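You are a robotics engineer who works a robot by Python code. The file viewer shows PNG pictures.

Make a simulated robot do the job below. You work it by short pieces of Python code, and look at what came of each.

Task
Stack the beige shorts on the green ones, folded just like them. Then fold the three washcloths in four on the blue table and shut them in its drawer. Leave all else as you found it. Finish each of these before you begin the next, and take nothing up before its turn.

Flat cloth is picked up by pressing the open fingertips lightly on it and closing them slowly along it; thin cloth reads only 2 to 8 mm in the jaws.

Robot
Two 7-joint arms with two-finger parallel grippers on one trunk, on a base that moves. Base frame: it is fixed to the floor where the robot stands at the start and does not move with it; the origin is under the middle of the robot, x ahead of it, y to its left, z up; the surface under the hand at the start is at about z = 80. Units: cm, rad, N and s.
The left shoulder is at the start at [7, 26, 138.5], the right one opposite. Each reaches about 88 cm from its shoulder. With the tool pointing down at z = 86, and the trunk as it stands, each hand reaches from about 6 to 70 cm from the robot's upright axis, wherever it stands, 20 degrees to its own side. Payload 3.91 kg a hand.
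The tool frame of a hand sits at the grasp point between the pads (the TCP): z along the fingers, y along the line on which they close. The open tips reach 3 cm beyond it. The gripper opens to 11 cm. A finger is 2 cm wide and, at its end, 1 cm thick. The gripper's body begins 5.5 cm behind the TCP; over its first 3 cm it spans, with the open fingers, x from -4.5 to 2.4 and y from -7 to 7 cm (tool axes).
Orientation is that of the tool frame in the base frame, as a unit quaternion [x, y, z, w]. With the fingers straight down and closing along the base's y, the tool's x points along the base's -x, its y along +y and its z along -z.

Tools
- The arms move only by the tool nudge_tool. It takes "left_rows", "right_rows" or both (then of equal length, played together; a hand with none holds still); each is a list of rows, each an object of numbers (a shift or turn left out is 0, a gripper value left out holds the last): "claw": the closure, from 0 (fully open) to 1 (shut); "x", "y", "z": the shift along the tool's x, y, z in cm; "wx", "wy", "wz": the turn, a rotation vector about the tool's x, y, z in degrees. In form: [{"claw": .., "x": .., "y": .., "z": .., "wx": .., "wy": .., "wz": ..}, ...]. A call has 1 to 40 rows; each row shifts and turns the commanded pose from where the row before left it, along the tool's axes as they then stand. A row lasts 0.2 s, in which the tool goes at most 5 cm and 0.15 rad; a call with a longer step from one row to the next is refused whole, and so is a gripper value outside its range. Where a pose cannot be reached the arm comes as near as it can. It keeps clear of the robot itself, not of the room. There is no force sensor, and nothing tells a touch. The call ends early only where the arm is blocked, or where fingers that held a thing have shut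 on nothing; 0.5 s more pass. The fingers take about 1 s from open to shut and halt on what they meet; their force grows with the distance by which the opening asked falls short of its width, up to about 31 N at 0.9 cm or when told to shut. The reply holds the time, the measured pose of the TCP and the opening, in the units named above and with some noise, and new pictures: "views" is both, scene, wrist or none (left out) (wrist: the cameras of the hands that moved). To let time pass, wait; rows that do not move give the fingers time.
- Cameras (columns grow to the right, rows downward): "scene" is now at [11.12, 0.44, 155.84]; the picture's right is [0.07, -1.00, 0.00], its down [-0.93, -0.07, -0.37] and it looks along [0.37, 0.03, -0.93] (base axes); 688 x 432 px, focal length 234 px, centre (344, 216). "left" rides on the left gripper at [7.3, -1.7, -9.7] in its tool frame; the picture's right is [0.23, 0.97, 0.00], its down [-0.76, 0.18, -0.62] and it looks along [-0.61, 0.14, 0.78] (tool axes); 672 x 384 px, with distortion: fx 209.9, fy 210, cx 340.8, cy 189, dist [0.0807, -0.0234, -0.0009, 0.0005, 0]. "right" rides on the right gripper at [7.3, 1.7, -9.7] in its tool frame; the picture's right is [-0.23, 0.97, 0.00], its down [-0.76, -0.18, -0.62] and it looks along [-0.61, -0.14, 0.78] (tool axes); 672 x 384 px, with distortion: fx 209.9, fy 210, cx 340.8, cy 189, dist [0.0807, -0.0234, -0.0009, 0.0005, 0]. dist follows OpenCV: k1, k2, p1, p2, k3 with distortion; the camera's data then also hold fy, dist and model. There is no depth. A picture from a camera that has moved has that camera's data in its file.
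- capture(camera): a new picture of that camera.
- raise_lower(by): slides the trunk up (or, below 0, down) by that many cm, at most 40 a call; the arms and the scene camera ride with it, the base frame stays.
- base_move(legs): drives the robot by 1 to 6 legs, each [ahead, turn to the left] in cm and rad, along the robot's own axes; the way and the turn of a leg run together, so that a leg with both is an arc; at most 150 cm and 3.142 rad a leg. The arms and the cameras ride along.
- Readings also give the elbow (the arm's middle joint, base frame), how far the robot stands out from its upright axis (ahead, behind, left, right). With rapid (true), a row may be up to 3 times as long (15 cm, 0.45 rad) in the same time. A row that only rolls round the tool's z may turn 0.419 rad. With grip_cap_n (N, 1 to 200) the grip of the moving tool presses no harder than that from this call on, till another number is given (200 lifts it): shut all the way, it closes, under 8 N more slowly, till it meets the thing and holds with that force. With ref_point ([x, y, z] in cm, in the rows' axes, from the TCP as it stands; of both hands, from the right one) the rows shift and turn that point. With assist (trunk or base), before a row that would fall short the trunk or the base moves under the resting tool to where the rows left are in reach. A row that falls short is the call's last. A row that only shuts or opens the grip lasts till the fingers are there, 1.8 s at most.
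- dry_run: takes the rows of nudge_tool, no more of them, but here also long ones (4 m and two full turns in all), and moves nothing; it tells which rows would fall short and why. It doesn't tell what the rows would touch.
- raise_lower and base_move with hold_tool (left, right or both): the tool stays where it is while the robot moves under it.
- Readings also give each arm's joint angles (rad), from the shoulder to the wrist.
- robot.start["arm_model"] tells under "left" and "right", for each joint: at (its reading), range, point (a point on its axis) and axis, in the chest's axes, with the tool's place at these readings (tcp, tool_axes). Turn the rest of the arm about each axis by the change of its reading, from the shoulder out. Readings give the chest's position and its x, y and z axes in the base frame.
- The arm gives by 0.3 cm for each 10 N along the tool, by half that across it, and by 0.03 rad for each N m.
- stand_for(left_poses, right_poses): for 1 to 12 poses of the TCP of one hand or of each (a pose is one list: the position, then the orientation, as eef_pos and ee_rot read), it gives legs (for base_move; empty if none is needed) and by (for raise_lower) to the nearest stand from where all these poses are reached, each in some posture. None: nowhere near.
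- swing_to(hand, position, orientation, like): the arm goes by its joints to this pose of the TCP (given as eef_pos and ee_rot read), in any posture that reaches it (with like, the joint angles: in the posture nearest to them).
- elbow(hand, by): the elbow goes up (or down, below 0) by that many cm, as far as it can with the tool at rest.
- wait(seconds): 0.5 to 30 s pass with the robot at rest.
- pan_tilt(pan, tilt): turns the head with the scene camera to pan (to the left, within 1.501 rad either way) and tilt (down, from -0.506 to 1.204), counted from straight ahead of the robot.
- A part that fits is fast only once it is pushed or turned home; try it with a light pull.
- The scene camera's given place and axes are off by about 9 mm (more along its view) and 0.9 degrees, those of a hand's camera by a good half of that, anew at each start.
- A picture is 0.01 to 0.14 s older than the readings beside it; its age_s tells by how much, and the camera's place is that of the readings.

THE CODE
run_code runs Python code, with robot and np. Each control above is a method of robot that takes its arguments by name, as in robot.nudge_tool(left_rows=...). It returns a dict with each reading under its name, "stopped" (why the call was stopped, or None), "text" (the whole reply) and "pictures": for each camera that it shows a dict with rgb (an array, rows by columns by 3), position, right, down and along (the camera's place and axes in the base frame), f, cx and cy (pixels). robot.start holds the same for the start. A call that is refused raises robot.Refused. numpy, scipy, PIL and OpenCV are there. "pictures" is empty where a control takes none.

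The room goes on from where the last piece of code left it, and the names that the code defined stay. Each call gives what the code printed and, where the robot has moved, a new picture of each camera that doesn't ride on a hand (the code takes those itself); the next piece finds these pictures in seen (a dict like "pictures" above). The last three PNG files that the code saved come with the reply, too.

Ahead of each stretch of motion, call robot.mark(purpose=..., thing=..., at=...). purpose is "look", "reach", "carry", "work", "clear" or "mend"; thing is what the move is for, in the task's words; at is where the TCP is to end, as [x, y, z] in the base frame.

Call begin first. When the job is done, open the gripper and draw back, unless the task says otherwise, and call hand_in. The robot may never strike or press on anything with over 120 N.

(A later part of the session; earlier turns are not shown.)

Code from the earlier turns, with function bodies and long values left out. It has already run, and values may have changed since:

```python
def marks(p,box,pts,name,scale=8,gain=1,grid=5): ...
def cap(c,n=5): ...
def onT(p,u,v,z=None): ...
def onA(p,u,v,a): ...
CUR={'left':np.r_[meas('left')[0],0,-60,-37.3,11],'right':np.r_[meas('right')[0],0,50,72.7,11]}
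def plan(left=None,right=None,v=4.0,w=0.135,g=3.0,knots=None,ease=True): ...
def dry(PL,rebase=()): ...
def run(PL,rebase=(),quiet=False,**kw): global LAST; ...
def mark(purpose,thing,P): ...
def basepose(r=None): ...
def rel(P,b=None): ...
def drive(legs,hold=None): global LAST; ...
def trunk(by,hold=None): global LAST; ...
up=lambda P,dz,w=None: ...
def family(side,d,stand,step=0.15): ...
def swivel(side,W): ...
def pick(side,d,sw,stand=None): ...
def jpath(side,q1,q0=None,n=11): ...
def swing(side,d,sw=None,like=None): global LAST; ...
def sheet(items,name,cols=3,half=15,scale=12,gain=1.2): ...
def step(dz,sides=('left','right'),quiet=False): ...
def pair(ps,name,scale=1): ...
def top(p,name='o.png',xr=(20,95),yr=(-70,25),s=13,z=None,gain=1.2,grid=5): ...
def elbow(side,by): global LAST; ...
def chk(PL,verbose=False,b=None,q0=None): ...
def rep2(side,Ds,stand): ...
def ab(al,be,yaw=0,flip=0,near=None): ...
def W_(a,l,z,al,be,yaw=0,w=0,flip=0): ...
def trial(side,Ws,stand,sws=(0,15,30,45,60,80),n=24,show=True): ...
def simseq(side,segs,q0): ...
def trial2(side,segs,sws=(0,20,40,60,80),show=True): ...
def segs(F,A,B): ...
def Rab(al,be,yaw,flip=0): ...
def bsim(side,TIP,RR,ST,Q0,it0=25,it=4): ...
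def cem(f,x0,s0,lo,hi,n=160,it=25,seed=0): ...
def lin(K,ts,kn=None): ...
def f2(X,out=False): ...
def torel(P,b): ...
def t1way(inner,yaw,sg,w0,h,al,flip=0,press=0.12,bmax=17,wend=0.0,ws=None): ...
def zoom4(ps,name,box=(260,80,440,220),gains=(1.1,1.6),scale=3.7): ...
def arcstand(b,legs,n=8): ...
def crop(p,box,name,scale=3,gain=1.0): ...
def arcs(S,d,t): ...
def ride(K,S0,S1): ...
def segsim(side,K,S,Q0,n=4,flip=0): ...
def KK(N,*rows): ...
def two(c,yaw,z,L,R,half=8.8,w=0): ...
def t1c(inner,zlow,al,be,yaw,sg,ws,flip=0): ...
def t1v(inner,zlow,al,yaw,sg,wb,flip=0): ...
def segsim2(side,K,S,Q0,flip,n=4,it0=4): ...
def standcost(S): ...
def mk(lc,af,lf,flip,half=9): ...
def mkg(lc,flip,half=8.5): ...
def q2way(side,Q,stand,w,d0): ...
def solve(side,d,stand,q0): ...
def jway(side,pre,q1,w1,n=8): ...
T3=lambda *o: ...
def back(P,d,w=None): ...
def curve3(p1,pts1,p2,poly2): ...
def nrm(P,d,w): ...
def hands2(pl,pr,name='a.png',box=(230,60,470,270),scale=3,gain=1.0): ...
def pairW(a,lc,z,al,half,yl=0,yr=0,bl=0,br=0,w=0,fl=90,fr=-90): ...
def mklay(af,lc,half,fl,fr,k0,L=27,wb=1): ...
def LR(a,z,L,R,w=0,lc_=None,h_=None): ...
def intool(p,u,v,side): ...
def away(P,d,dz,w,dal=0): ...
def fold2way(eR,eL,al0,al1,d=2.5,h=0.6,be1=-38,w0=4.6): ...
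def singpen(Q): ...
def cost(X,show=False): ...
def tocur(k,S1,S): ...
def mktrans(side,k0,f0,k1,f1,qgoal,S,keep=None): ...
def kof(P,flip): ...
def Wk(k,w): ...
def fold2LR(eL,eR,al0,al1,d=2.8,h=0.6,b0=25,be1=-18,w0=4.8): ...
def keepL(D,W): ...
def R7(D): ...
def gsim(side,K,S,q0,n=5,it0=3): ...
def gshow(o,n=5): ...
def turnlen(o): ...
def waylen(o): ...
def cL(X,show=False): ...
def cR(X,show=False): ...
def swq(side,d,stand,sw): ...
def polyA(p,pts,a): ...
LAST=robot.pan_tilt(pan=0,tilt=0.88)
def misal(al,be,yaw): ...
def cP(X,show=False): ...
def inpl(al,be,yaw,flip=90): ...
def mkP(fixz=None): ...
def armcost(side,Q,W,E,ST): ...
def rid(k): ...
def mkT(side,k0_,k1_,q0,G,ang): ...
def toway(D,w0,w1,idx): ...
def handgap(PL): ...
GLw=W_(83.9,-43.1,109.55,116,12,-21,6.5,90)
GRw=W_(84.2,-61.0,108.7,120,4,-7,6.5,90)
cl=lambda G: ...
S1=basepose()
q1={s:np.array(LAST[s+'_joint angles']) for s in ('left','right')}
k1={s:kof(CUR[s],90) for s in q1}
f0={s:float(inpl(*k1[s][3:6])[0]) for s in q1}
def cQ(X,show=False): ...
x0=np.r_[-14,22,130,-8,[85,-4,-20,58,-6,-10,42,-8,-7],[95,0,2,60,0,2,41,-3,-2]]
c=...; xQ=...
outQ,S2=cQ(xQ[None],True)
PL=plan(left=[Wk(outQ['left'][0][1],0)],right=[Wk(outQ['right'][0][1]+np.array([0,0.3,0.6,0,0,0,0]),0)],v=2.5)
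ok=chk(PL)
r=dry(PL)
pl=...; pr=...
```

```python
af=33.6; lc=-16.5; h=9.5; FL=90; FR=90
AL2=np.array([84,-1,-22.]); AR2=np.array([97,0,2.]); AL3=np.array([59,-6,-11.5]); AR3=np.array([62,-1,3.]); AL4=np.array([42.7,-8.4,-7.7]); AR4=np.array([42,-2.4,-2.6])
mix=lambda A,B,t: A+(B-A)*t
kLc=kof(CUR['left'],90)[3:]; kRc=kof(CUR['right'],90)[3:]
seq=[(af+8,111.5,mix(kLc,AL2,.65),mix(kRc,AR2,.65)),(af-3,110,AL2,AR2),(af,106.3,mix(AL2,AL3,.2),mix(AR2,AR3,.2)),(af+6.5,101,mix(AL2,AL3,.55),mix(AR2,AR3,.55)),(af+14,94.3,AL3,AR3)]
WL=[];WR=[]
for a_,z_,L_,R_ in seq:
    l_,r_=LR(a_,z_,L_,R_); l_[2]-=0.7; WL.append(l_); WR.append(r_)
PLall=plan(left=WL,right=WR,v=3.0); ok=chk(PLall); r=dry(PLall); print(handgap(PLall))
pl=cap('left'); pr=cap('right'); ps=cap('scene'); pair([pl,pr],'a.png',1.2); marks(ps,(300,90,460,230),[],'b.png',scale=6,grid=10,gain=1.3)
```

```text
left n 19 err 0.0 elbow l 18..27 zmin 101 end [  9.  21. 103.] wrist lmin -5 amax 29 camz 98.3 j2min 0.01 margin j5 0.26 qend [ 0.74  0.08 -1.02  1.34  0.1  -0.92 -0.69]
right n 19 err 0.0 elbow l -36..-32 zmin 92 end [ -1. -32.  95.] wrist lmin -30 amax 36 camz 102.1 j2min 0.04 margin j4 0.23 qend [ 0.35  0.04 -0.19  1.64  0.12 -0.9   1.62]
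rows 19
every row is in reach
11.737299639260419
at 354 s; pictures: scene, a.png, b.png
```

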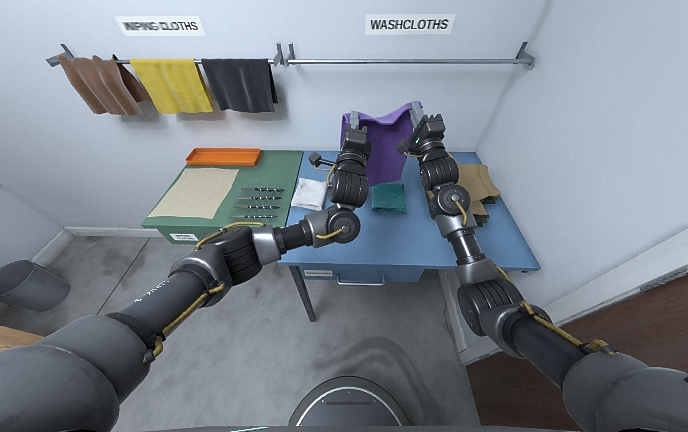

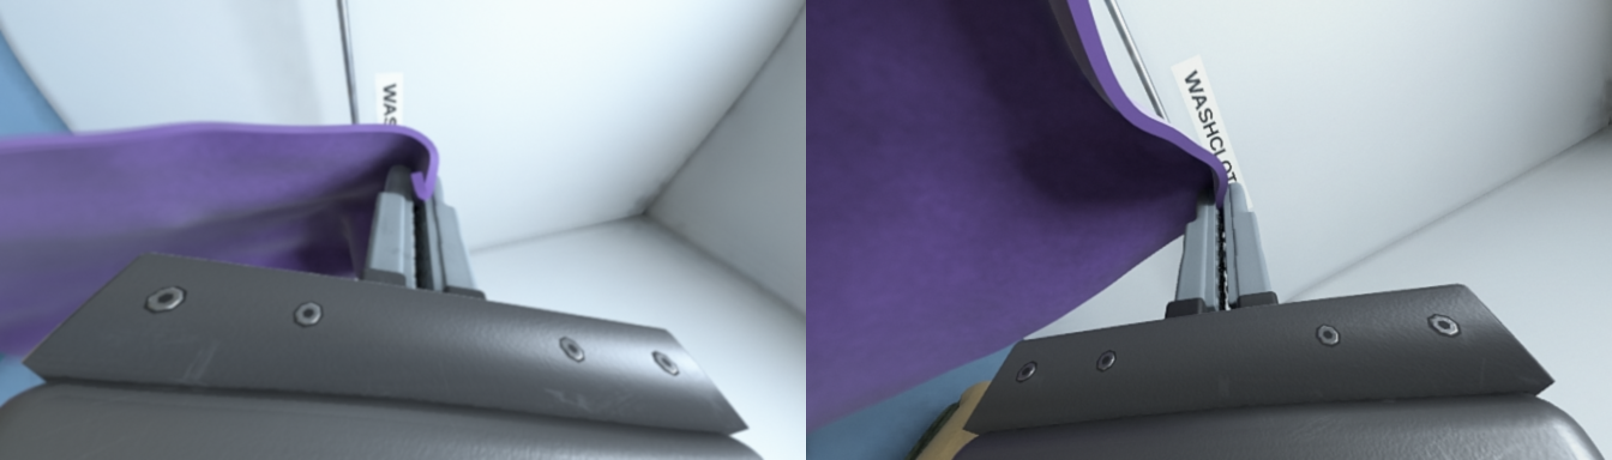

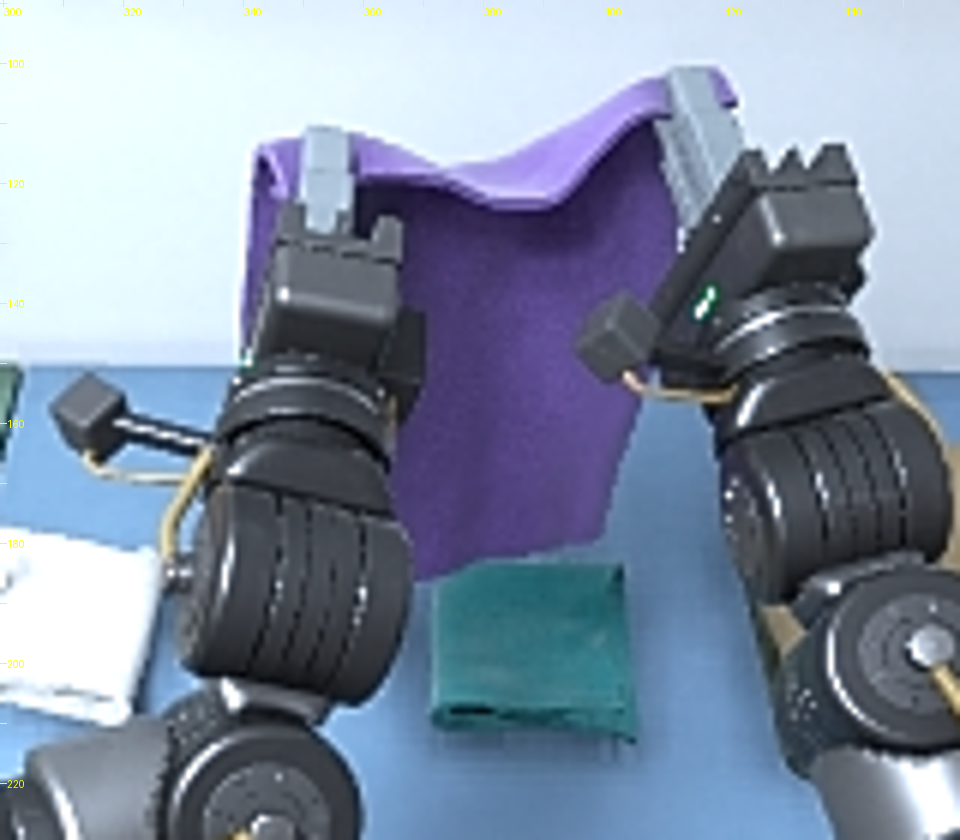

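```python
PL=plan(left=WL[:2],right=WR[:2],v=3.0); ok=chk(PL); r=dry(PL)
if ok and 'every row' in r['text']:
    run(PL); pl=cap('left',1); pr=cap('right',1); pair([pl,pr],'a.png',1.2)
```

```text
left n 11 err 0.0 elbow l 18..26 zmin 100 end [  6.  25. 100.] wrist lmin -5 amax 28 camz 108.7 j2min 0.01 margin j5 0.23 qend [ 0.67  0.2  -1.45  2.13  1.23 -0.9  -1.66]
right n 11 err 0.0 elbow l -36..-33 zmin 92 end [-17. -33.  92.] wrist lmin -30 amax 36 camz 110.0 j2min 0.05 margin j4 0.21 qend [-0.09  0.05 -0.27  2.3   0.3  -0.49  1.42]
rows 11
every row is in reach
left tip [ 30.49  -6.98 109.4 ] err [-0.11  0.02  0.1 ] rot [-0.1 -0.2  0.2] w 0.38 elb [  5.  25. 100.] q [ 0.64  0.19 -1.42  2.13  1.21 -0.89 -1.68]
right tip [ 30.44 -26.04 110.12] err [-0.16 -0.04  0.12] rot [ 0.2  0.  -0. ] w 0.29 elb [-17. -33.  92.] q [-0.09  0.05 -0.27  2.31  0.3  -0.49  1.42]
base [-24.3  -5.8] 1.1 chest z 129.79 t 357.0 stopped None
at 357 s; pictures: scene, a.png
```

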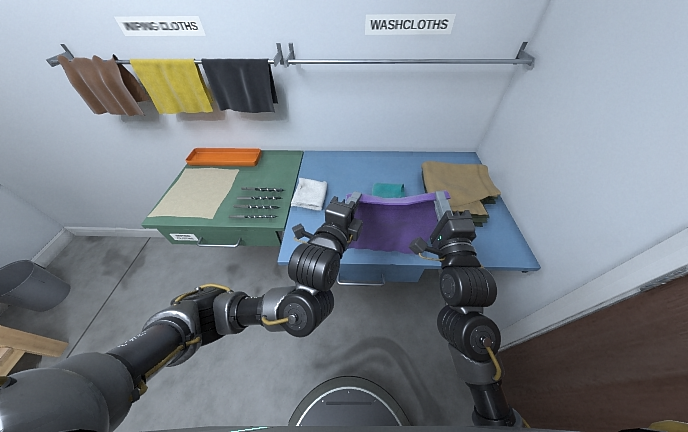

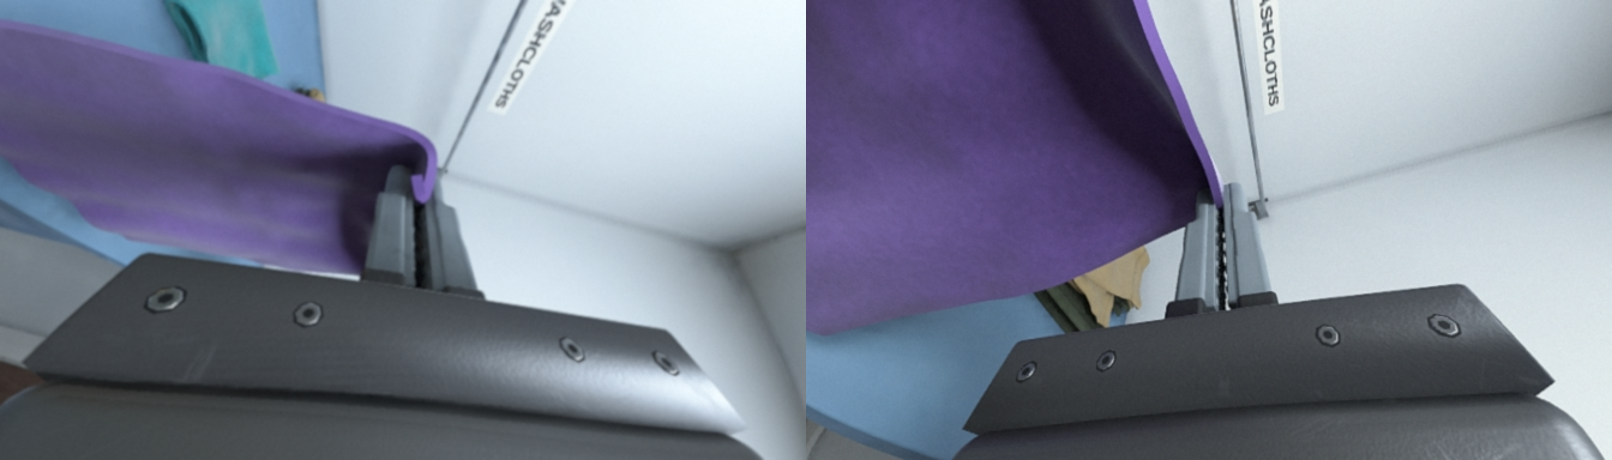

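```python
mark('work','purple washcloth',W_(af+1,lc,81.6,42,0,0,0,90))
PL=plan(left=WL[2:],right=WR[2:],v=3.0); ok=chk(PL); r=dry(PL)
if ok and 'every row' in r['text']:
    run(PL); pl=cap('left'); pr=cap('right'); ps=cap('scene'); pair([pl,pr],'a.png',1.2); top(ps,'o.png',xr=(22,70),yr=(-40,10),s=18,z=80.2)
```

```text
left n 9 err 0.0 elbow l 21..27 zmin 100 end [  9.  21. 103.] wrist lmin -2 amax 29 camz 98.3 j2min 0.07 margin j5 0.30 qend [ 0.73  0.07 -1.    1.34  0.11 -0.92 -0.72]
right n 9 err 0.0 elbow l -33..-32 zmin 92 end [ -1. -32.  95.] wrist lmin -28 amax 28 camz 102.1 j2min 0.04 margin j4 0.24 qend [ 0.35  0.04 -0.19  1.64  0.12 -0.9   1.61]
rows 9
every row is in reach
left tip [47.5 -7.  93.7] err [-0.1 -0.   0.1] rot [-0.3 -0.4 -0. ] w 0.38 elb [  8.  21. 102.] q [ 0.71  0.06 -0.98  1.34  0.12 -0.91 -0.75]
right tip [ 47.49 -25.94  94.4 ] err [-0.11  0.06  0.1 ] rot [ 0.1 -0.  -0.1] w 0.29 elb [ -1. -32.  95.] q [ 0.35  0.04 -0.18  1.64  0.12 -0.91  1.61]
base [-24.3  -5.8] 1.1 chest z 129.8 t 360.0 stopped None
at 360 s; pictures: scene, a.png, o.png
```

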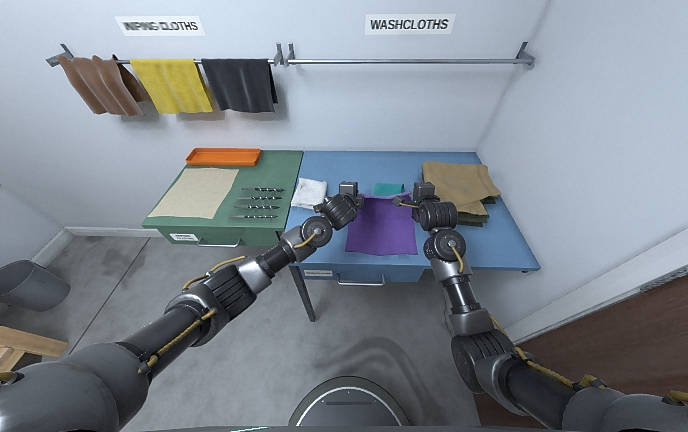

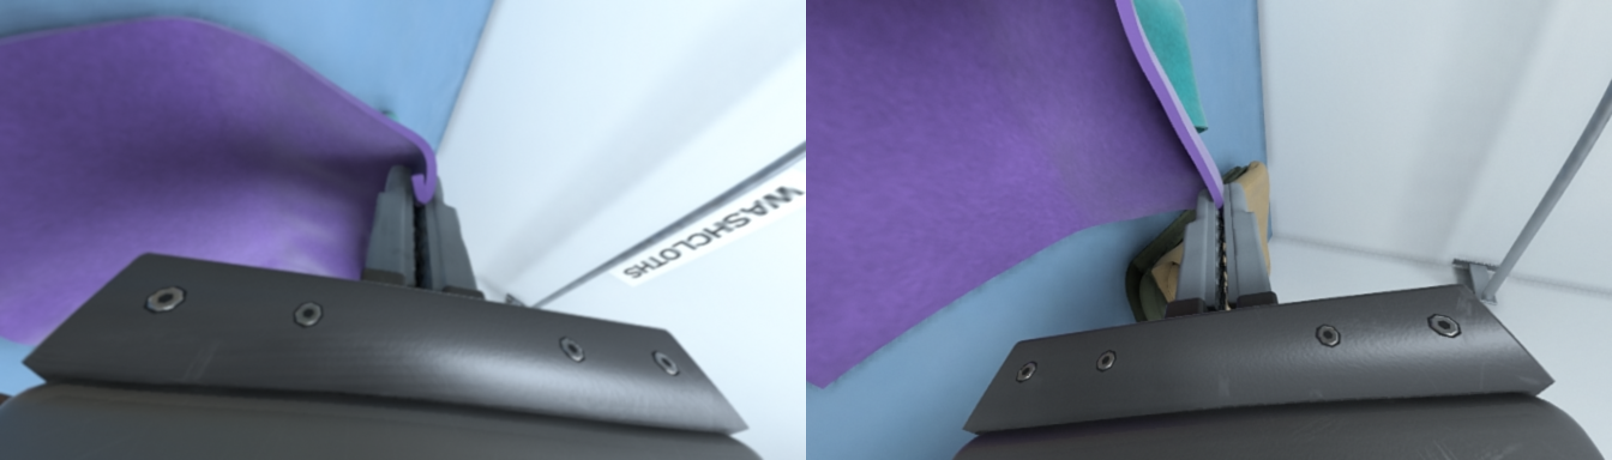

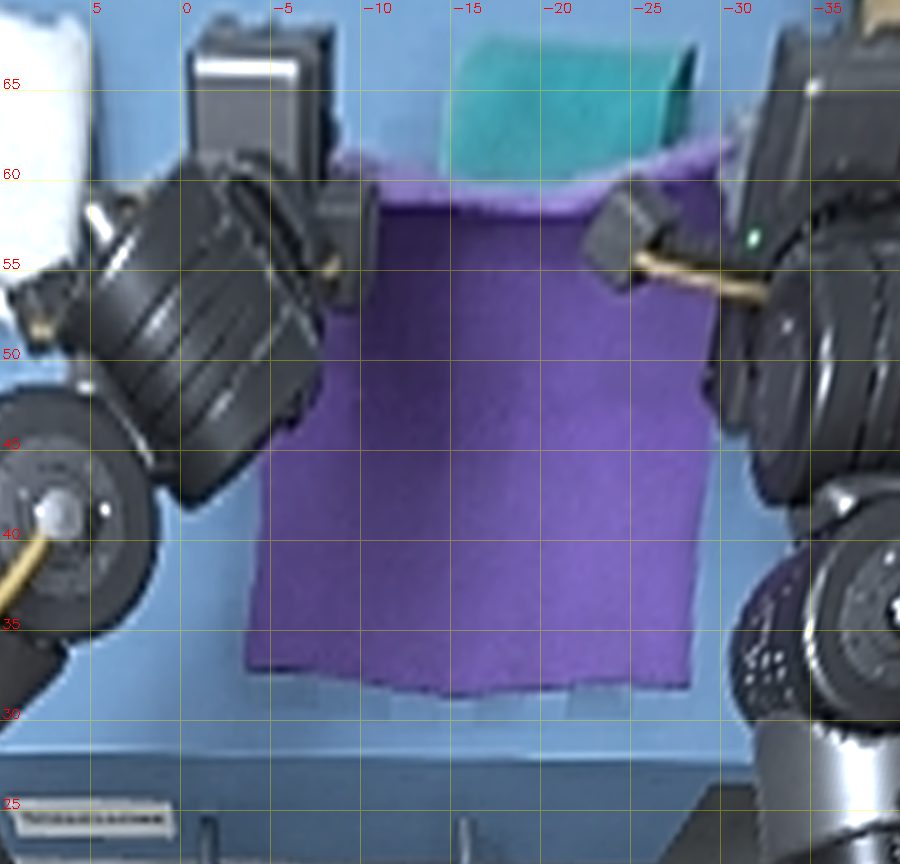

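```python
seq=[(af+12.3,91.5,mix(AL3,AL4,.2),mix(AR3,AR4,.2)),(af+7,87.8,mix(AL3,AL4,.55),mix(AR3,AR4,.55)),(af+2,84,mix(AL3,AL4,.9),mix(AR3,AR4,.9))]
WL=[];WR=[]
for i,(a_,z_,L_,R_) in enumerate(seq):
    l_,r_=LR(a_,z_,L_,R_,0,-16.4,9.6); l_[2]-=0.4*(2-i)/2; l_[0]+=0.4*i; r_[0]-=0.3*i; WL.append(l_); WR.append(r_)
PL=plan(left=WL,right=WR,v=3.0); ok=chk(PL); r=dry(PL); print(handgap(PL))
if ok and 'every row' in r['text']:
    run(PL); pl=cap('left'); pr=cap('right'); ps=cap('scene'); hands2(pl,pr,'a.png',box=(150,0,470,270),scale=2.4); top(ps,'o.png',xr=(22,70),yr=(-40,10),s=18,z=80.2)
```

```text
left n 7 err 0.0 elbow l 21..22 zmin 98 end [ 2. 22. 98.] wrist lmin -2 amax 29 camz 91.3 j2min 0.06 margin j2 0.46 qend [ 0.51  0.09 -0.98  1.5   0.09 -1.11 -0.71]
right n 7 err 0.0 elbow l -34..-32 zmin 93 end [ -8. -34.  93.] wrist lmin -27 amax 28 camz 94.7 j2min 0.04 margin j2 0.44 qend [ 0.15  0.1  -0.42  1.79  0.56 -1.15  1.46]
rows 7
every row is in reach
12.901134571107374
left tip [36.36 -6.81 84.04] err [-0.04 -0.01  0.04] rot [ 0.  -0.4 -0.2] w 0.38 elb [ 2. 22. 98.] q [ 0.51  0.1  -1.    1.51  0.1  -1.11 -0.7 ]
right tip [ 34.9  -25.92  84.05] err [-0.1   0.08  0.05] rot [-0.1  0.   0. ] w 0.29 elb [ -8. -34.  93.] q [ 0.15  0.1  -0.43  1.79  0.59 -1.15  1.45]
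base [-24.3  -5.8] 1.1 chest z 129.82 t 362.3 stopped None
at 362 s; pictures: scene, a.png, o.png
```

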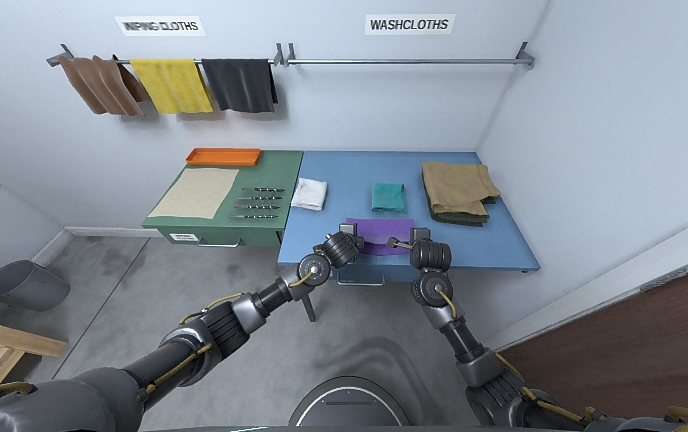

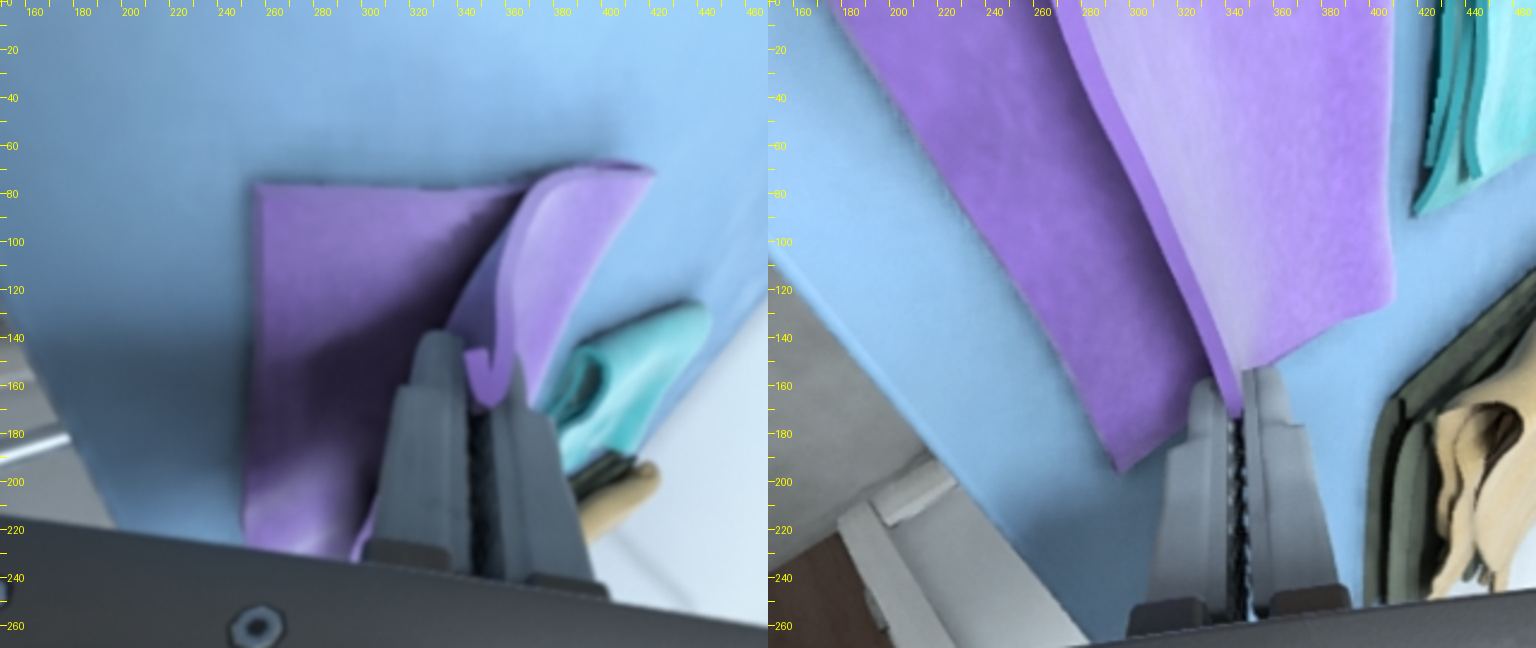

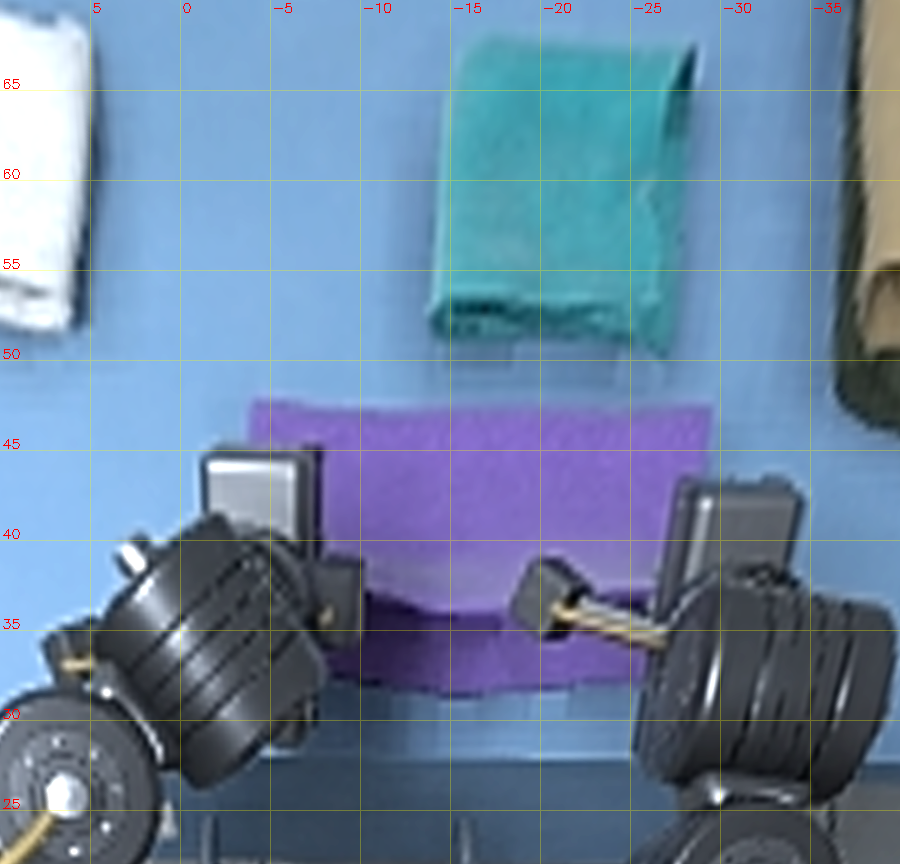

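```python
cl_=onT(pl,255,76,80.3); cr_=onT(pr,296,196,80.3); print(cl_.round(2),cr_.round(2))
EL=W_(cl_[0]+2.3,cl_[1]-2.9,81.6,*AL4,0,90); ER=W_(cr_[0]+1.3,cr_[1]+2.1,81.55,*AR4,0,90); print(EL.round(1),ER.round(1),np.linalg.norm(EL[:3]-ER[:3]))
```

```text
[32.87 -3.47 80.3 ] [ 31.96 -28.38  80.3 ]
[ 35.2  -6.4  81.6  43.4 -16.7  77.7   0. ] [ 33.3 -26.3  81.6  42.1  -5.3  86.4   0. ] 20.006557830614163
at 362 s; pictures: none, as the robot has not moved
```

```python
EL=W_(35.1,-6.5,81.6,*AL4,0,90); ER=W_(33.35,-26.15,81.55,*AR4,0,90)
PL=plan(left=[EL],right=[ER],v=1.5); ok=chk(PL); r=dry(PL)
if ok and 'every row' in r['text']:
    run(PL)
    oL=nrm(EL,1,2.3); oR=nrm(ER,1,2.3)
    WL=[oL,away(oL,3.0,0.6,2.8,2),away(oL,5,3.5,3.2,5)]; WR=[oR,away(oR,2.2,0.5,2.8,2),away(oR,3.5,3.5,3.2,4)]
    mark('clear','purple washcloth',WR[-1])
    PL=plan(left=WL,right=WR,v=2,g=1.2); ok=chk(PL); r=dry(PL)
    if ok and 'every row' in r['text']:
        run(PL); pl=cap('left'); pr=cap('right'); ps=cap('scene'); hands2(pl,pr,'a.png',box=(150,0,470,270),scale=2.4); top(ps,'o.png',xr=(22,70),yr=(-40,10),s=18,z=80.6)
```

```text
left n 2 err 0.0 elbow l 22..22 zmin 97 end [ 1. 22. 97.] wrist lmin -2 amax 21 camz 89.2 j2min 0.09 margin j2 0.50 qend [ 0.48  0.1  -0.99  1.49  0.09 -1.09 -0.69]
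right n 2 err 0.0 elbow l -34..-34 zmin 93 end [-10. -34.  93.] wrist lmin -25 amax 20 camz 92.5 j2min 0.09 margin j2 0.50 qend [ 0.11  0.09 -0.41  1.77  0.57 -1.13  1.46]
rows 2
every row is in reach
left tip [35.02 -6.5  81.64] err [-0.08 -0.    0.04] rot [ 0.  -0.3 -0.3] w 0.38 elb [ 1. 22. 97.] q [ 0.48  0.1  -1.    1.49  0.09 -1.08 -0.7 ]
right tip [ 33.19 -26.06  81.59] err [-0.16  0.09  0.04] rot [-0.2  0.  -0.3] w 0.29 elb [-10. -34.  93.] q [ 0.11  0.1  -0.43  1.77  0.61 -1.13  1.45]
base [-24.3  -5.8] 1.1 chest z 129.82 t 363.2 stopped None
left n 7 err 0.0 elbow l 22..27 zmin 97 end [ 1. 27. 97.] wrist lmin -2 amax 21 camz 89.2 j2min 0.09 margin j2 0.49 qend [ 0.5   0.23 -1.2   1.75  0.34 -1.18 -0.72]
right n 7 err 0.0 elbow l -36..-33 zmin 92 end [-10. -36.  93.] wrist lmin -25 amax 19 camz 92.5 j2min 0.09 margin j2 0.49 qend [ 0.11  0.17 -0.59  1.94  0.93 -1.16  1.27]
rows 7
every row is in reach
left tip [31.03 -5.07 85.76] err [-0.02 -0.   -0.01] rot [-0.3  0.2  0. ] w 3.12 elb [ 1. 27. 97.] q [ 0.49  0.23 -1.19  1.75  0.33 -1.18 -0.72]
right tip [ 30.5  -25.78  85.73] err [-0.11  0.05  0.01] rot [-0.   0.1 -0.2] w 3.24 elb [-10. -36.  93.] q [ 0.12  0.17 -0.62  1.94  0.97 -1.17  1.26]
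base [-24.3  -5.8] 1.1 chest z 129.84 t 365.7 stopped None
at 366 s; pictures: scene, a.png, o.png
```

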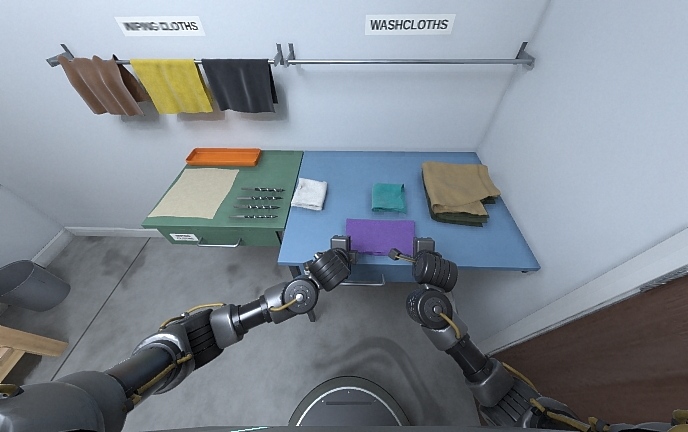

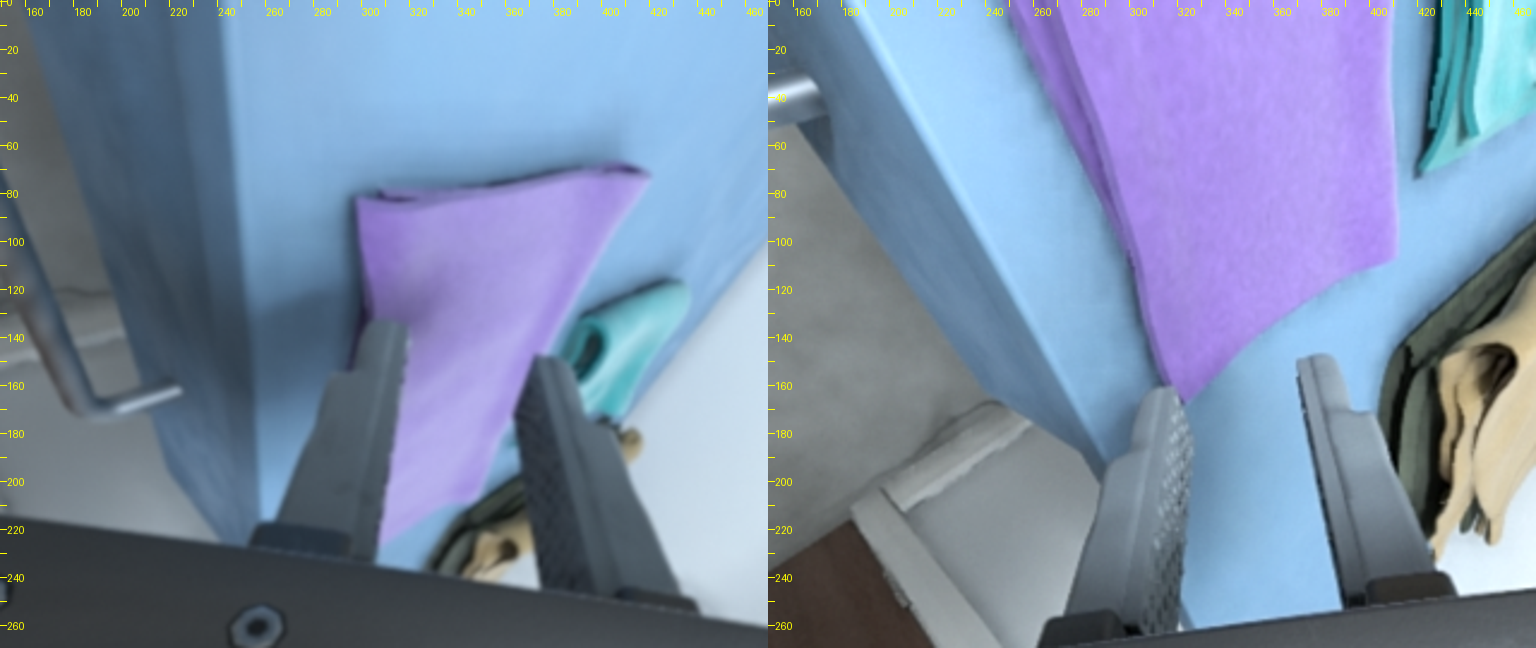

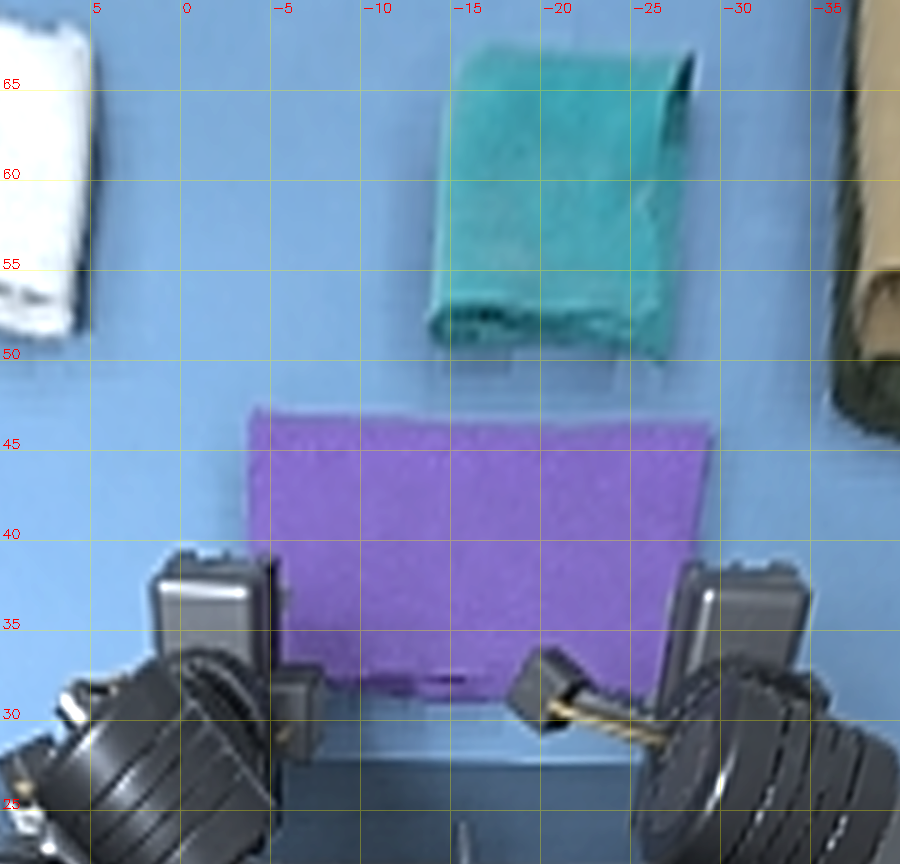

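```python
marks(pl,(0,0,280,300),[],'a.png',scale=3.2,grid=10); marks(ps,(285,245,445,300),[],'b.png',scale=9,grid=5,gain=1.5); marks(pr,(0,0,300,300),[],'c.png',scale=3.2,grid=10,gain=1.4)
```

```text
at 366 s; pictures: a.png, b.png, c.png
```

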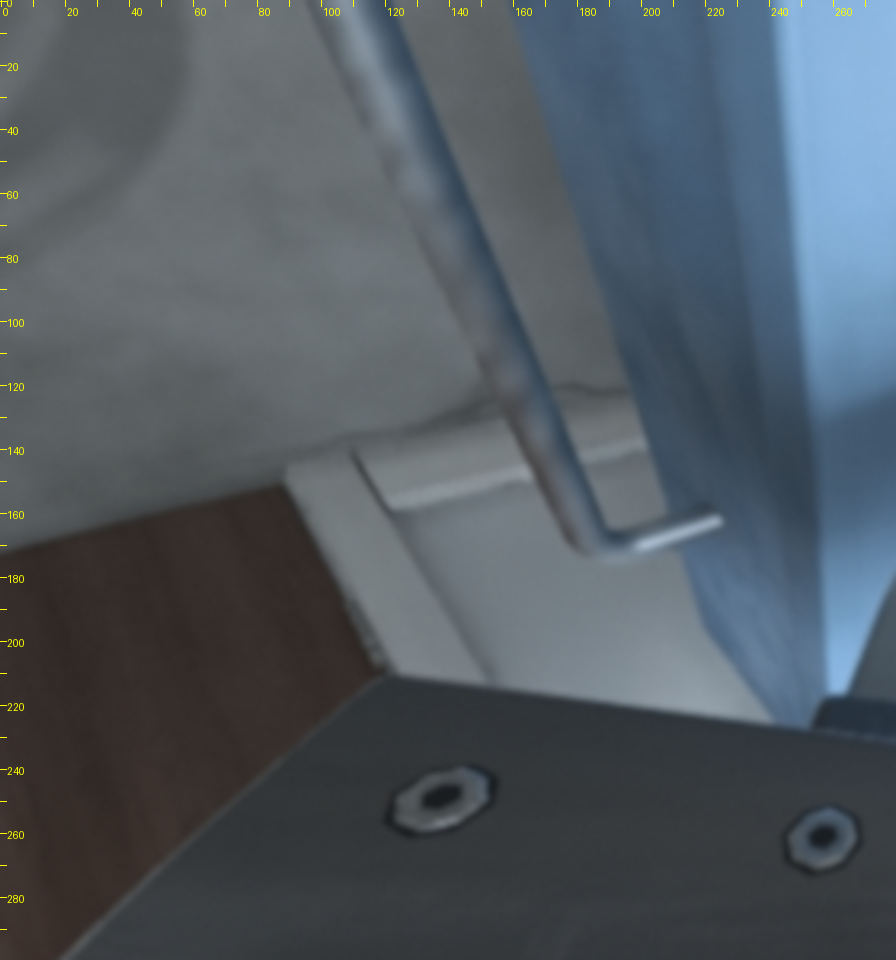

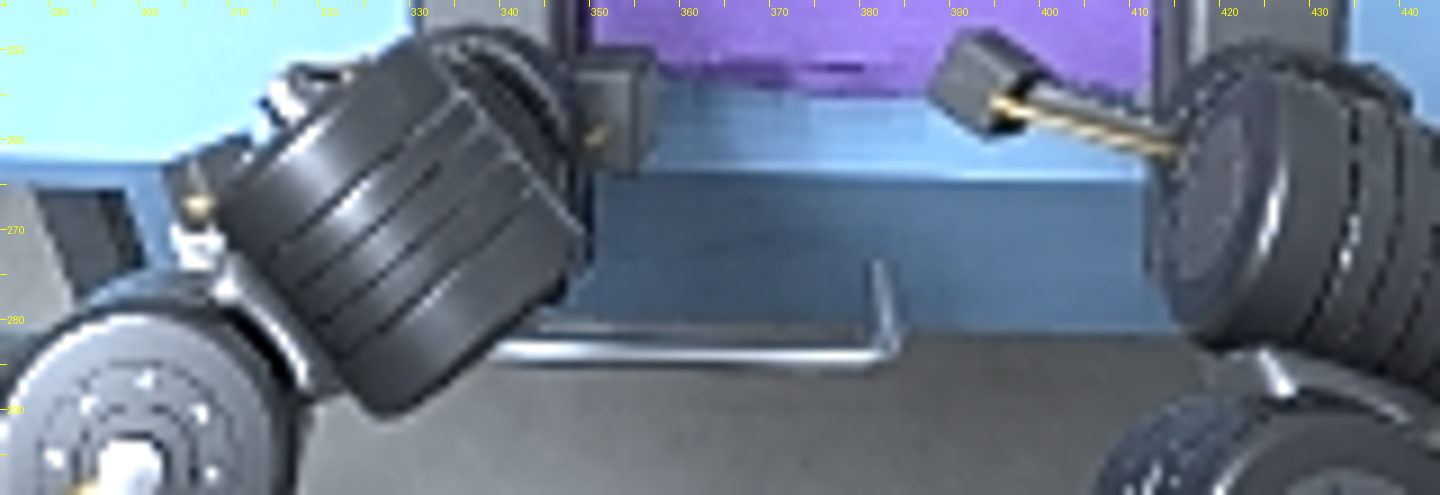

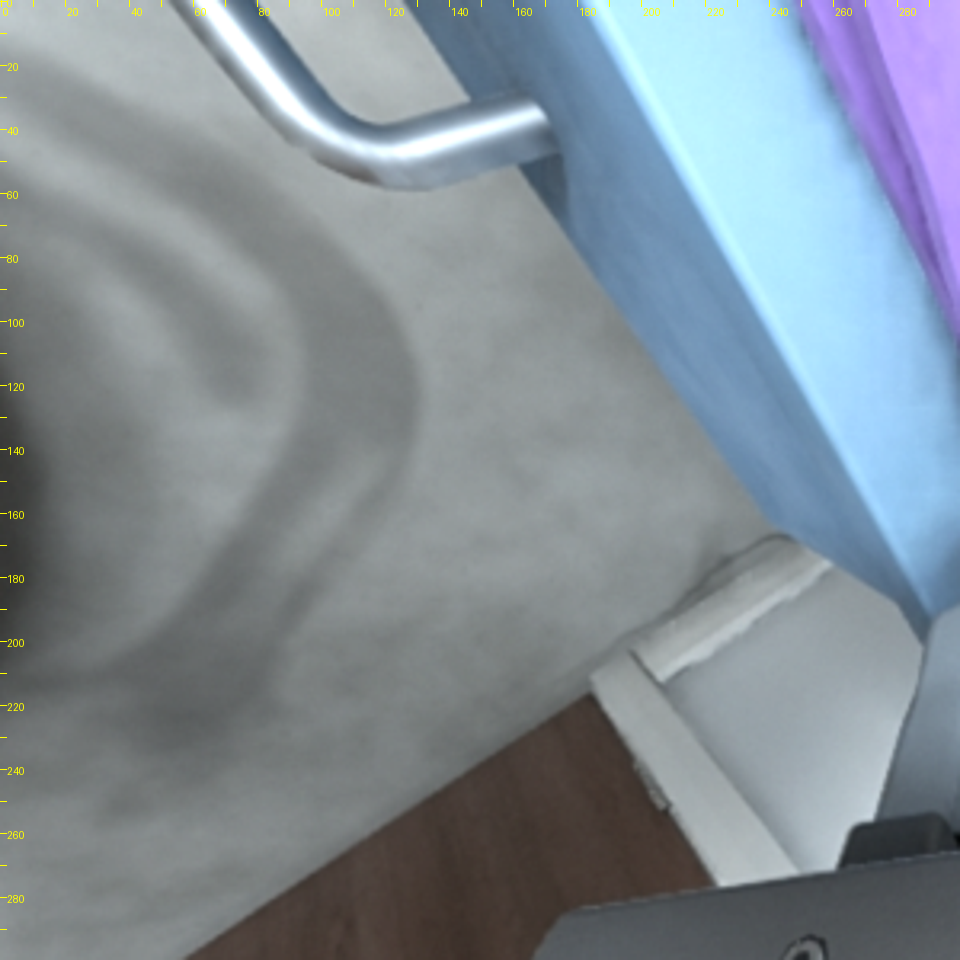

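```python
print('root',T3((pl,222,160),(pr,169,38),(ps,382,273.5)),T3((pl,222,160),(pr,169,38)))
print('bend',T3((pl,186,171),(pr,112,51),(ps,383.6,283.7)),T3((pl,186,171),(pr,112,51)))
print('front lower right corner',T3((pl,219,195),(pr,242,165)))
print(curve3(pl,[(172,140),(159,115),(141,75),(126,40),(109,0)],ps,[(383,283.7),(360,283.6),(340,283.4),(330,283.3)]))
for u,v in ((160,0),(185,85),(205,150),(219,195)): print('lower edge',onA(pl,u,v,28.3).round(1))
for u,v in ((219,0),(230,80),(240,140)): print('seam',onA(pl,u,v,28.0).round(1))
for u,v in ((241,0),(250,100),(257,200)): print('top edge',onT(pl,u,v,79.9).round(1))
print('cloth',onT(pl,297,81,80.4).round(1),onT(pl,420,72,81).round(1),onT(pl,360,77,80.4).round(1),onT(pr,410,108,81).round(1),onT(pr,347,141,80.4).round(1),onT(pr,324,166,80.4).round(1))
```

```text
root [ 28.7 -17.2  71.6] [ 28.6 -17.3  71.4]
bend [ 25.  -17.2  71.5] [ 24.9 -17.1  71.5]
front lower right corner [ 28.6 -31.6  65.4]
[[ 24.9 -12.7  71.6   0. ]
 [ 24.8  -9.9  71.8   0. ]
 [ 24.9  -6.9  71.6   0. ]
 [ 25.   -4.8  71.3   0. ]
 [ 25.1  -2.8  71.2   0. ]]
lower edge [28.3 -3.6 68.5]
lower edge [ 28.3 -10.2  67.7]
lower edge [ 28.3 -19.2  67. ]
lower edge [ 28.3 -30.   66.5]
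seam [28.  -0.2 78.6]
seam [28.  -3.9 78.4]
seam [28.  -8.5 78.4]
top edge [28.4  0.2 79.9]
top edge [28.3 -4.4 79.9]
top edge [ 28.1 -15.   79.9]
cloth [31.3 -3.3 80.4] [47.8 -4.5 81. ] [37.9 -4.  80.4] [ 46.5 -29.9  81. ] [ 35.7 -28.2  80.4] [ 32.  -28.8  80.4]
at 366 s; pictures: none, as the robot has not moved
```

```python
S=basepose(); print(S)
for fl in (0,180):
    for al in (28,):
        print('flip',fl,'al',al)
        family('right',W_(38.8,-28.2,81,al,8,0,0,fl),S); family('right',W_(39.3,-6,82.5,al+4,-4,0,0,fl),S)
```

```text
[-24.29609899  -5.66678692   1.18202964 129.84      ]
flip 0 al 28
right [ 39. -28.  81.  29.  15.  17.]
  sw -30 [ 0.41 -0.29  0.28  1.5   0.62 -1.32 -0.84] elb [  0. -21.  98.]
  sw -15 [ 0.33 -0.16  0.2   1.53  0.06 -1.36 -0.2 ] elb [ -2. -26.  95.]
  sw   0 [ 0.34 -0.01  0.14  1.5  -0.56 -1.33  0.48] elb [ -1. -31.  95.]
  sw  16 [ 0.39  0.14 -0.    1.46 -0.86 -1.23  0.94] elb [  0. -37.  96.]
  sw  30 [ 0.44  0.28 -0.2   1.44 -0.97 -1.12  1.24] elb [  2. -41.  98.]
  sw  44 [ 0.52  0.39 -0.42  1.43 -1.   -1.    1.46] elb [  4. -44. 100.]
  sw  60 [ 0.64  0.51 -0.71  1.44 -0.96 -0.87  1.69] elb [  6. -48. 104.]
  sw  75 [ 0.79  0.59 -1.03  1.46 -0.89 -0.74  1.89] elb [  8. -50. 108.]
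  sw  90 [ 0.97  0.63 -1.36  1.47 -0.79 -0.63  2.07] elb [ 11. -51. 112.]
  sw 102 [ 1.12  0.63 -1.64  1.49 -0.7  -0.56  2.21] elb [ 13. -51. 116.]
right [39. -6. 82. 32. -6. -8.]
  sw -14 [ 0.49 -0.36 -0.53  1.12  0.99 -1.08 -0.39] elb [  2. -16. 100.]
  sw  -1 [ 0.51 -0.26 -0.69  1.15  0.88 -1.2  -0.16] elb [  3. -19. 100.]
  sw  15 [ 0.55 -0.13 -0.84  1.21  0.59 -1.32  0.25] elb [  4. -24.  99.]
  sw  30 [ 0.62 -0.03 -0.9   1.26  0.06 -1.38  0.83] elb [  7. -28. 100.]
  sw  45 [ 0.74  0.02 -0.96  1.22 -0.53 -1.34  1.44] elb [ 10. -29. 103.]
  sw  60 [ 0.86  0.03 -1.1   1.16 -0.83 -1.23  1.85] elb [ 13. -29. 106.]
  sw  75 [ 0.98  0.02 -1.29  1.12 -0.98 -1.09  2.14] elb [ 15. -29. 109.]
  sw  90 [ 1.1   0.01 -1.52  1.1  -1.03 -0.93  2.38] elb [ 17. -28. 113.]
  sw 126 [ 1.36 -0.12 -2.1   1.13 -0.95 -0.54  2.85] elb [ 19. -24. 121.]
flip 180 al 28
right [ 39. -28.  81.  29.  15. 197.]
  sw -30 [ 0.41 -0.3   0.29  1.49  0.63 -1.31  2.3 ] elb [  0. -21.  98.]
  sw -15 [ 0.33 -0.16  0.2   1.53  0.05 -1.36  2.95] elb [ -2. -26.  95.]
  sw   0 [ 0.34 -0.    0.14  1.5  -0.57 -1.33 -2.65] elb [ -1. -32.  95.]
  sw  15 [ 0.38  0.14  0.    1.46 -0.86 -1.24 -2.22] elb [  0. -36.  96.]
  sw  30 [ 0.44  0.27 -0.19  1.44 -0.97 -1.12 -1.91] elb [  2. -41.  98.]
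  sw  44 [ 0.52  0.39 -0.42  1.43 -1.   -1.   -1.67] elb [  4. -44. 101.]
  sw  60 [ 0.64  0.51 -0.7   1.44 -0.96 -0.87 -1.46] elb [  6. -48. 104.]
  sw  75 [ 0.79  0.59 -1.02  1.45 -0.89 -0.75 -1.26] elb [  8. -50. 108.]
  sw  89 [ 0.96  0.63 -1.34  1.47 -0.8  -0.64 -1.08] elb [ 11. -51. 112.]
  sw 106 [ 1.18  0.63 -1.74  1.49 -0.66 -0.53 -0.88] elb [ 13. -51. 117.]
  sw 119 [ 1.34  0.57 -2.04  1.51 -0.53 -0.46 -0.72] elb [ 16. -49. 121.]
right [ 39.  -6.  82.  32.  -6. 172.]
  sw -14 [ 0.49 -0.36 -0.53  1.12  0.99 -1.08  2.75] elb [  2. -16. 100.]
  sw  -2 [ 0.51 -0.27 -0.67  1.14  0.89 -1.19  2.96] elb [  3. -19. 100.]
  sw  15 [ 0.55 -0.13 -0.84  1.21  0.59 -1.32 -2.89] elb [  4. -24.  99.]
  sw  30 [ 0.62 -0.03 -0.9   1.26  0.06 -1.38 -2.32] elb [  7. -28. 100.]
  sw  45 [ 0.74  0.02 -0.96  1.22 -0.53 -1.34 -1.7 ] elb [ 10. -29. 103.]
  sw  60 [ 0.86  0.03 -1.11  1.16 -0.84 -1.23 -1.28] elb [ 13. -29. 106.]
  sw  75 [ 0.98  0.03 -1.29  1.12 -0.98 -1.09 -1.  ] elb [ 15. -29. 110.]
  sw  89 [ 1.09  0.01 -1.5   1.1  -1.03 -0.94 -0.78] elb [ 17. -28. 113.]
  sw 106 [ 1.22 -0.03 -1.76  1.1  -1.03 -0.76 -0.55] elb [ 18. -27. 116.]
  sw 122 [ 1.33 -0.09 -2.02  1.12 -0.97 -0.59 -0.35] elb [ 19. -25. 120.]
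at 366 s; pictures: none, as the robot has not moved
```

```python
eR=(38.7,-28.6); eL=(39.3,-3.8)
T,arc,E_,yaw=fold2way(eR,eL,27,30,d=2.8,h=0.6,be1=0,w0=4.8); print(yaw)
H=np.r_[T[0][0]-0.5,T[0][1],87,T[0][3:6],4.8]
qH,el,s_=swq('right',H,S,65); print(qH.round(2)); jpath('right',qH)
K=np.array([[[38.2,-28.2,87,27,7,yaw,0],[38.7,-28.2,81,27,7,yaw,0],[38.7,-26,81,27,18,yaw,0],[39,-15,88.6,34,12,yaw,0],[39.3,-6.4,82.5,30,-4,yaw,0]]],float)
gshow(gsim('right',K,S,qH,8),8)
```

```text
-1.385917850812179
[ 0.78  0.54 -0.76  1.56 -1.29 -0.88  2.06]
tip [ 30.5 -25.8  85.7] cam [ 22.3 -16.6  96.1] wr [ 14.7 -24.3 101. ] elb [ -9.9 -36.1  92.8]
tip [ 34.1 -23.9  88. ] cam [ 23.9 -15.1  96.8] wr [ 17.1 -23.4 102. ] elb [ -7.4 -37.4  93.5]
tip [ 36.9 -21.8  89.7] cam [ 25.  -13.9  97.1] wr [ 19.2 -22.5 102.8] elb [ -5.1 -38.7  94.4]
tip [ 38.9 -19.8  90.8] cam [ 25.7 -13.1  97. ] wr [ 21.  -22.  103.3] elb [ -2.9 -40.   95.5]
tip [ 40.3 -18.3  91.2] cam [ 26.1 -12.9  96.6] wr [ 22.5 -21.7 103.7] elb [ -0.7 -41.2  96.8]
tip [ 41.  -17.3  91. ] cam [ 26.2 -13.4  96. ] wr [ 23.8 -21.9 103.9] elb [  1.2 -42.5  98.3]
tip [ 41.2 -17.3  90.3] cam [ 26.1 -14.7  95.3] wr [ 24.9 -22.5 104.1] elb [  3.1 -43.7  99.9]
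tip [ 41.  -18.4  89.2] cam [ 25.9 -16.8  94.8] wr [ 25.9 -23.7 104.4] elb [  4.8 -44.9 101.6]
tip [ 40.4 -20.6  88.2] cam [ 25.6 -19.6  94.5] wr [ 26.8 -25.4 104.8] elb [  6.3 -46.1 103.5]
tip [ 39.5 -23.9  87.3] cam [ 25.2 -23.1  94.7] wr [ 27.6 -27.6 105.4] elb [  7.7 -47.3 105.4]
tip [ 38.2 -28.2  87. ] cam [ 24.6 -27.2  95.6] wr [ 28.2 -30.2 106.5] elb [  8.8 -48.5 107.5]
   [ 38. -28.  87.  27.   7.  -1.   0.] [ 0.78  0.54 -0.75  1.56 -1.28 -0.88  2.06] elb [  9. -49. 107.] wr [ 28. -30. 106.] cam [ 25. -27.  96.] 0.0
   [ 39. -28.  81.  27.   7.  -1.   0.] [ 0.7   0.53 -0.82  1.44 -0.98 -0.85  1.81] elb [  7. -48. 105.] wr [ 29. -30. 100.] cam [ 25. -27.  90.] 0.0
   [ 39. -26.  81.  27.  18.  -1.   0.] [ 0.65  0.54 -0.77  1.43 -0.9  -0.68  1.78] elb [  6. -49. 105.] wr [ 29. -32. 100.] cam [ 25. -27.  90.] 0.0
   [ 39. -15.  89.  34.  12.  -1.   0.] [ 0.76  0.32 -0.81  1.58 -1.09 -1.08  2.04] elb [ 10. -41. 105.] wr [ 27. -18. 106.] cam [ 24. -14.  96.] 0.0
   [39. -6. 82. 30. -4. -1.  0.] [ 0.88  0.01 -1.07  1.12 -0.92 -1.22  1.91] elb [ 13. -29. 107.] wr [ 28.  -5. 102.] cam [25. -4. 90.] 0.0
at 366 s; pictures: none, as the robot has not moved
```

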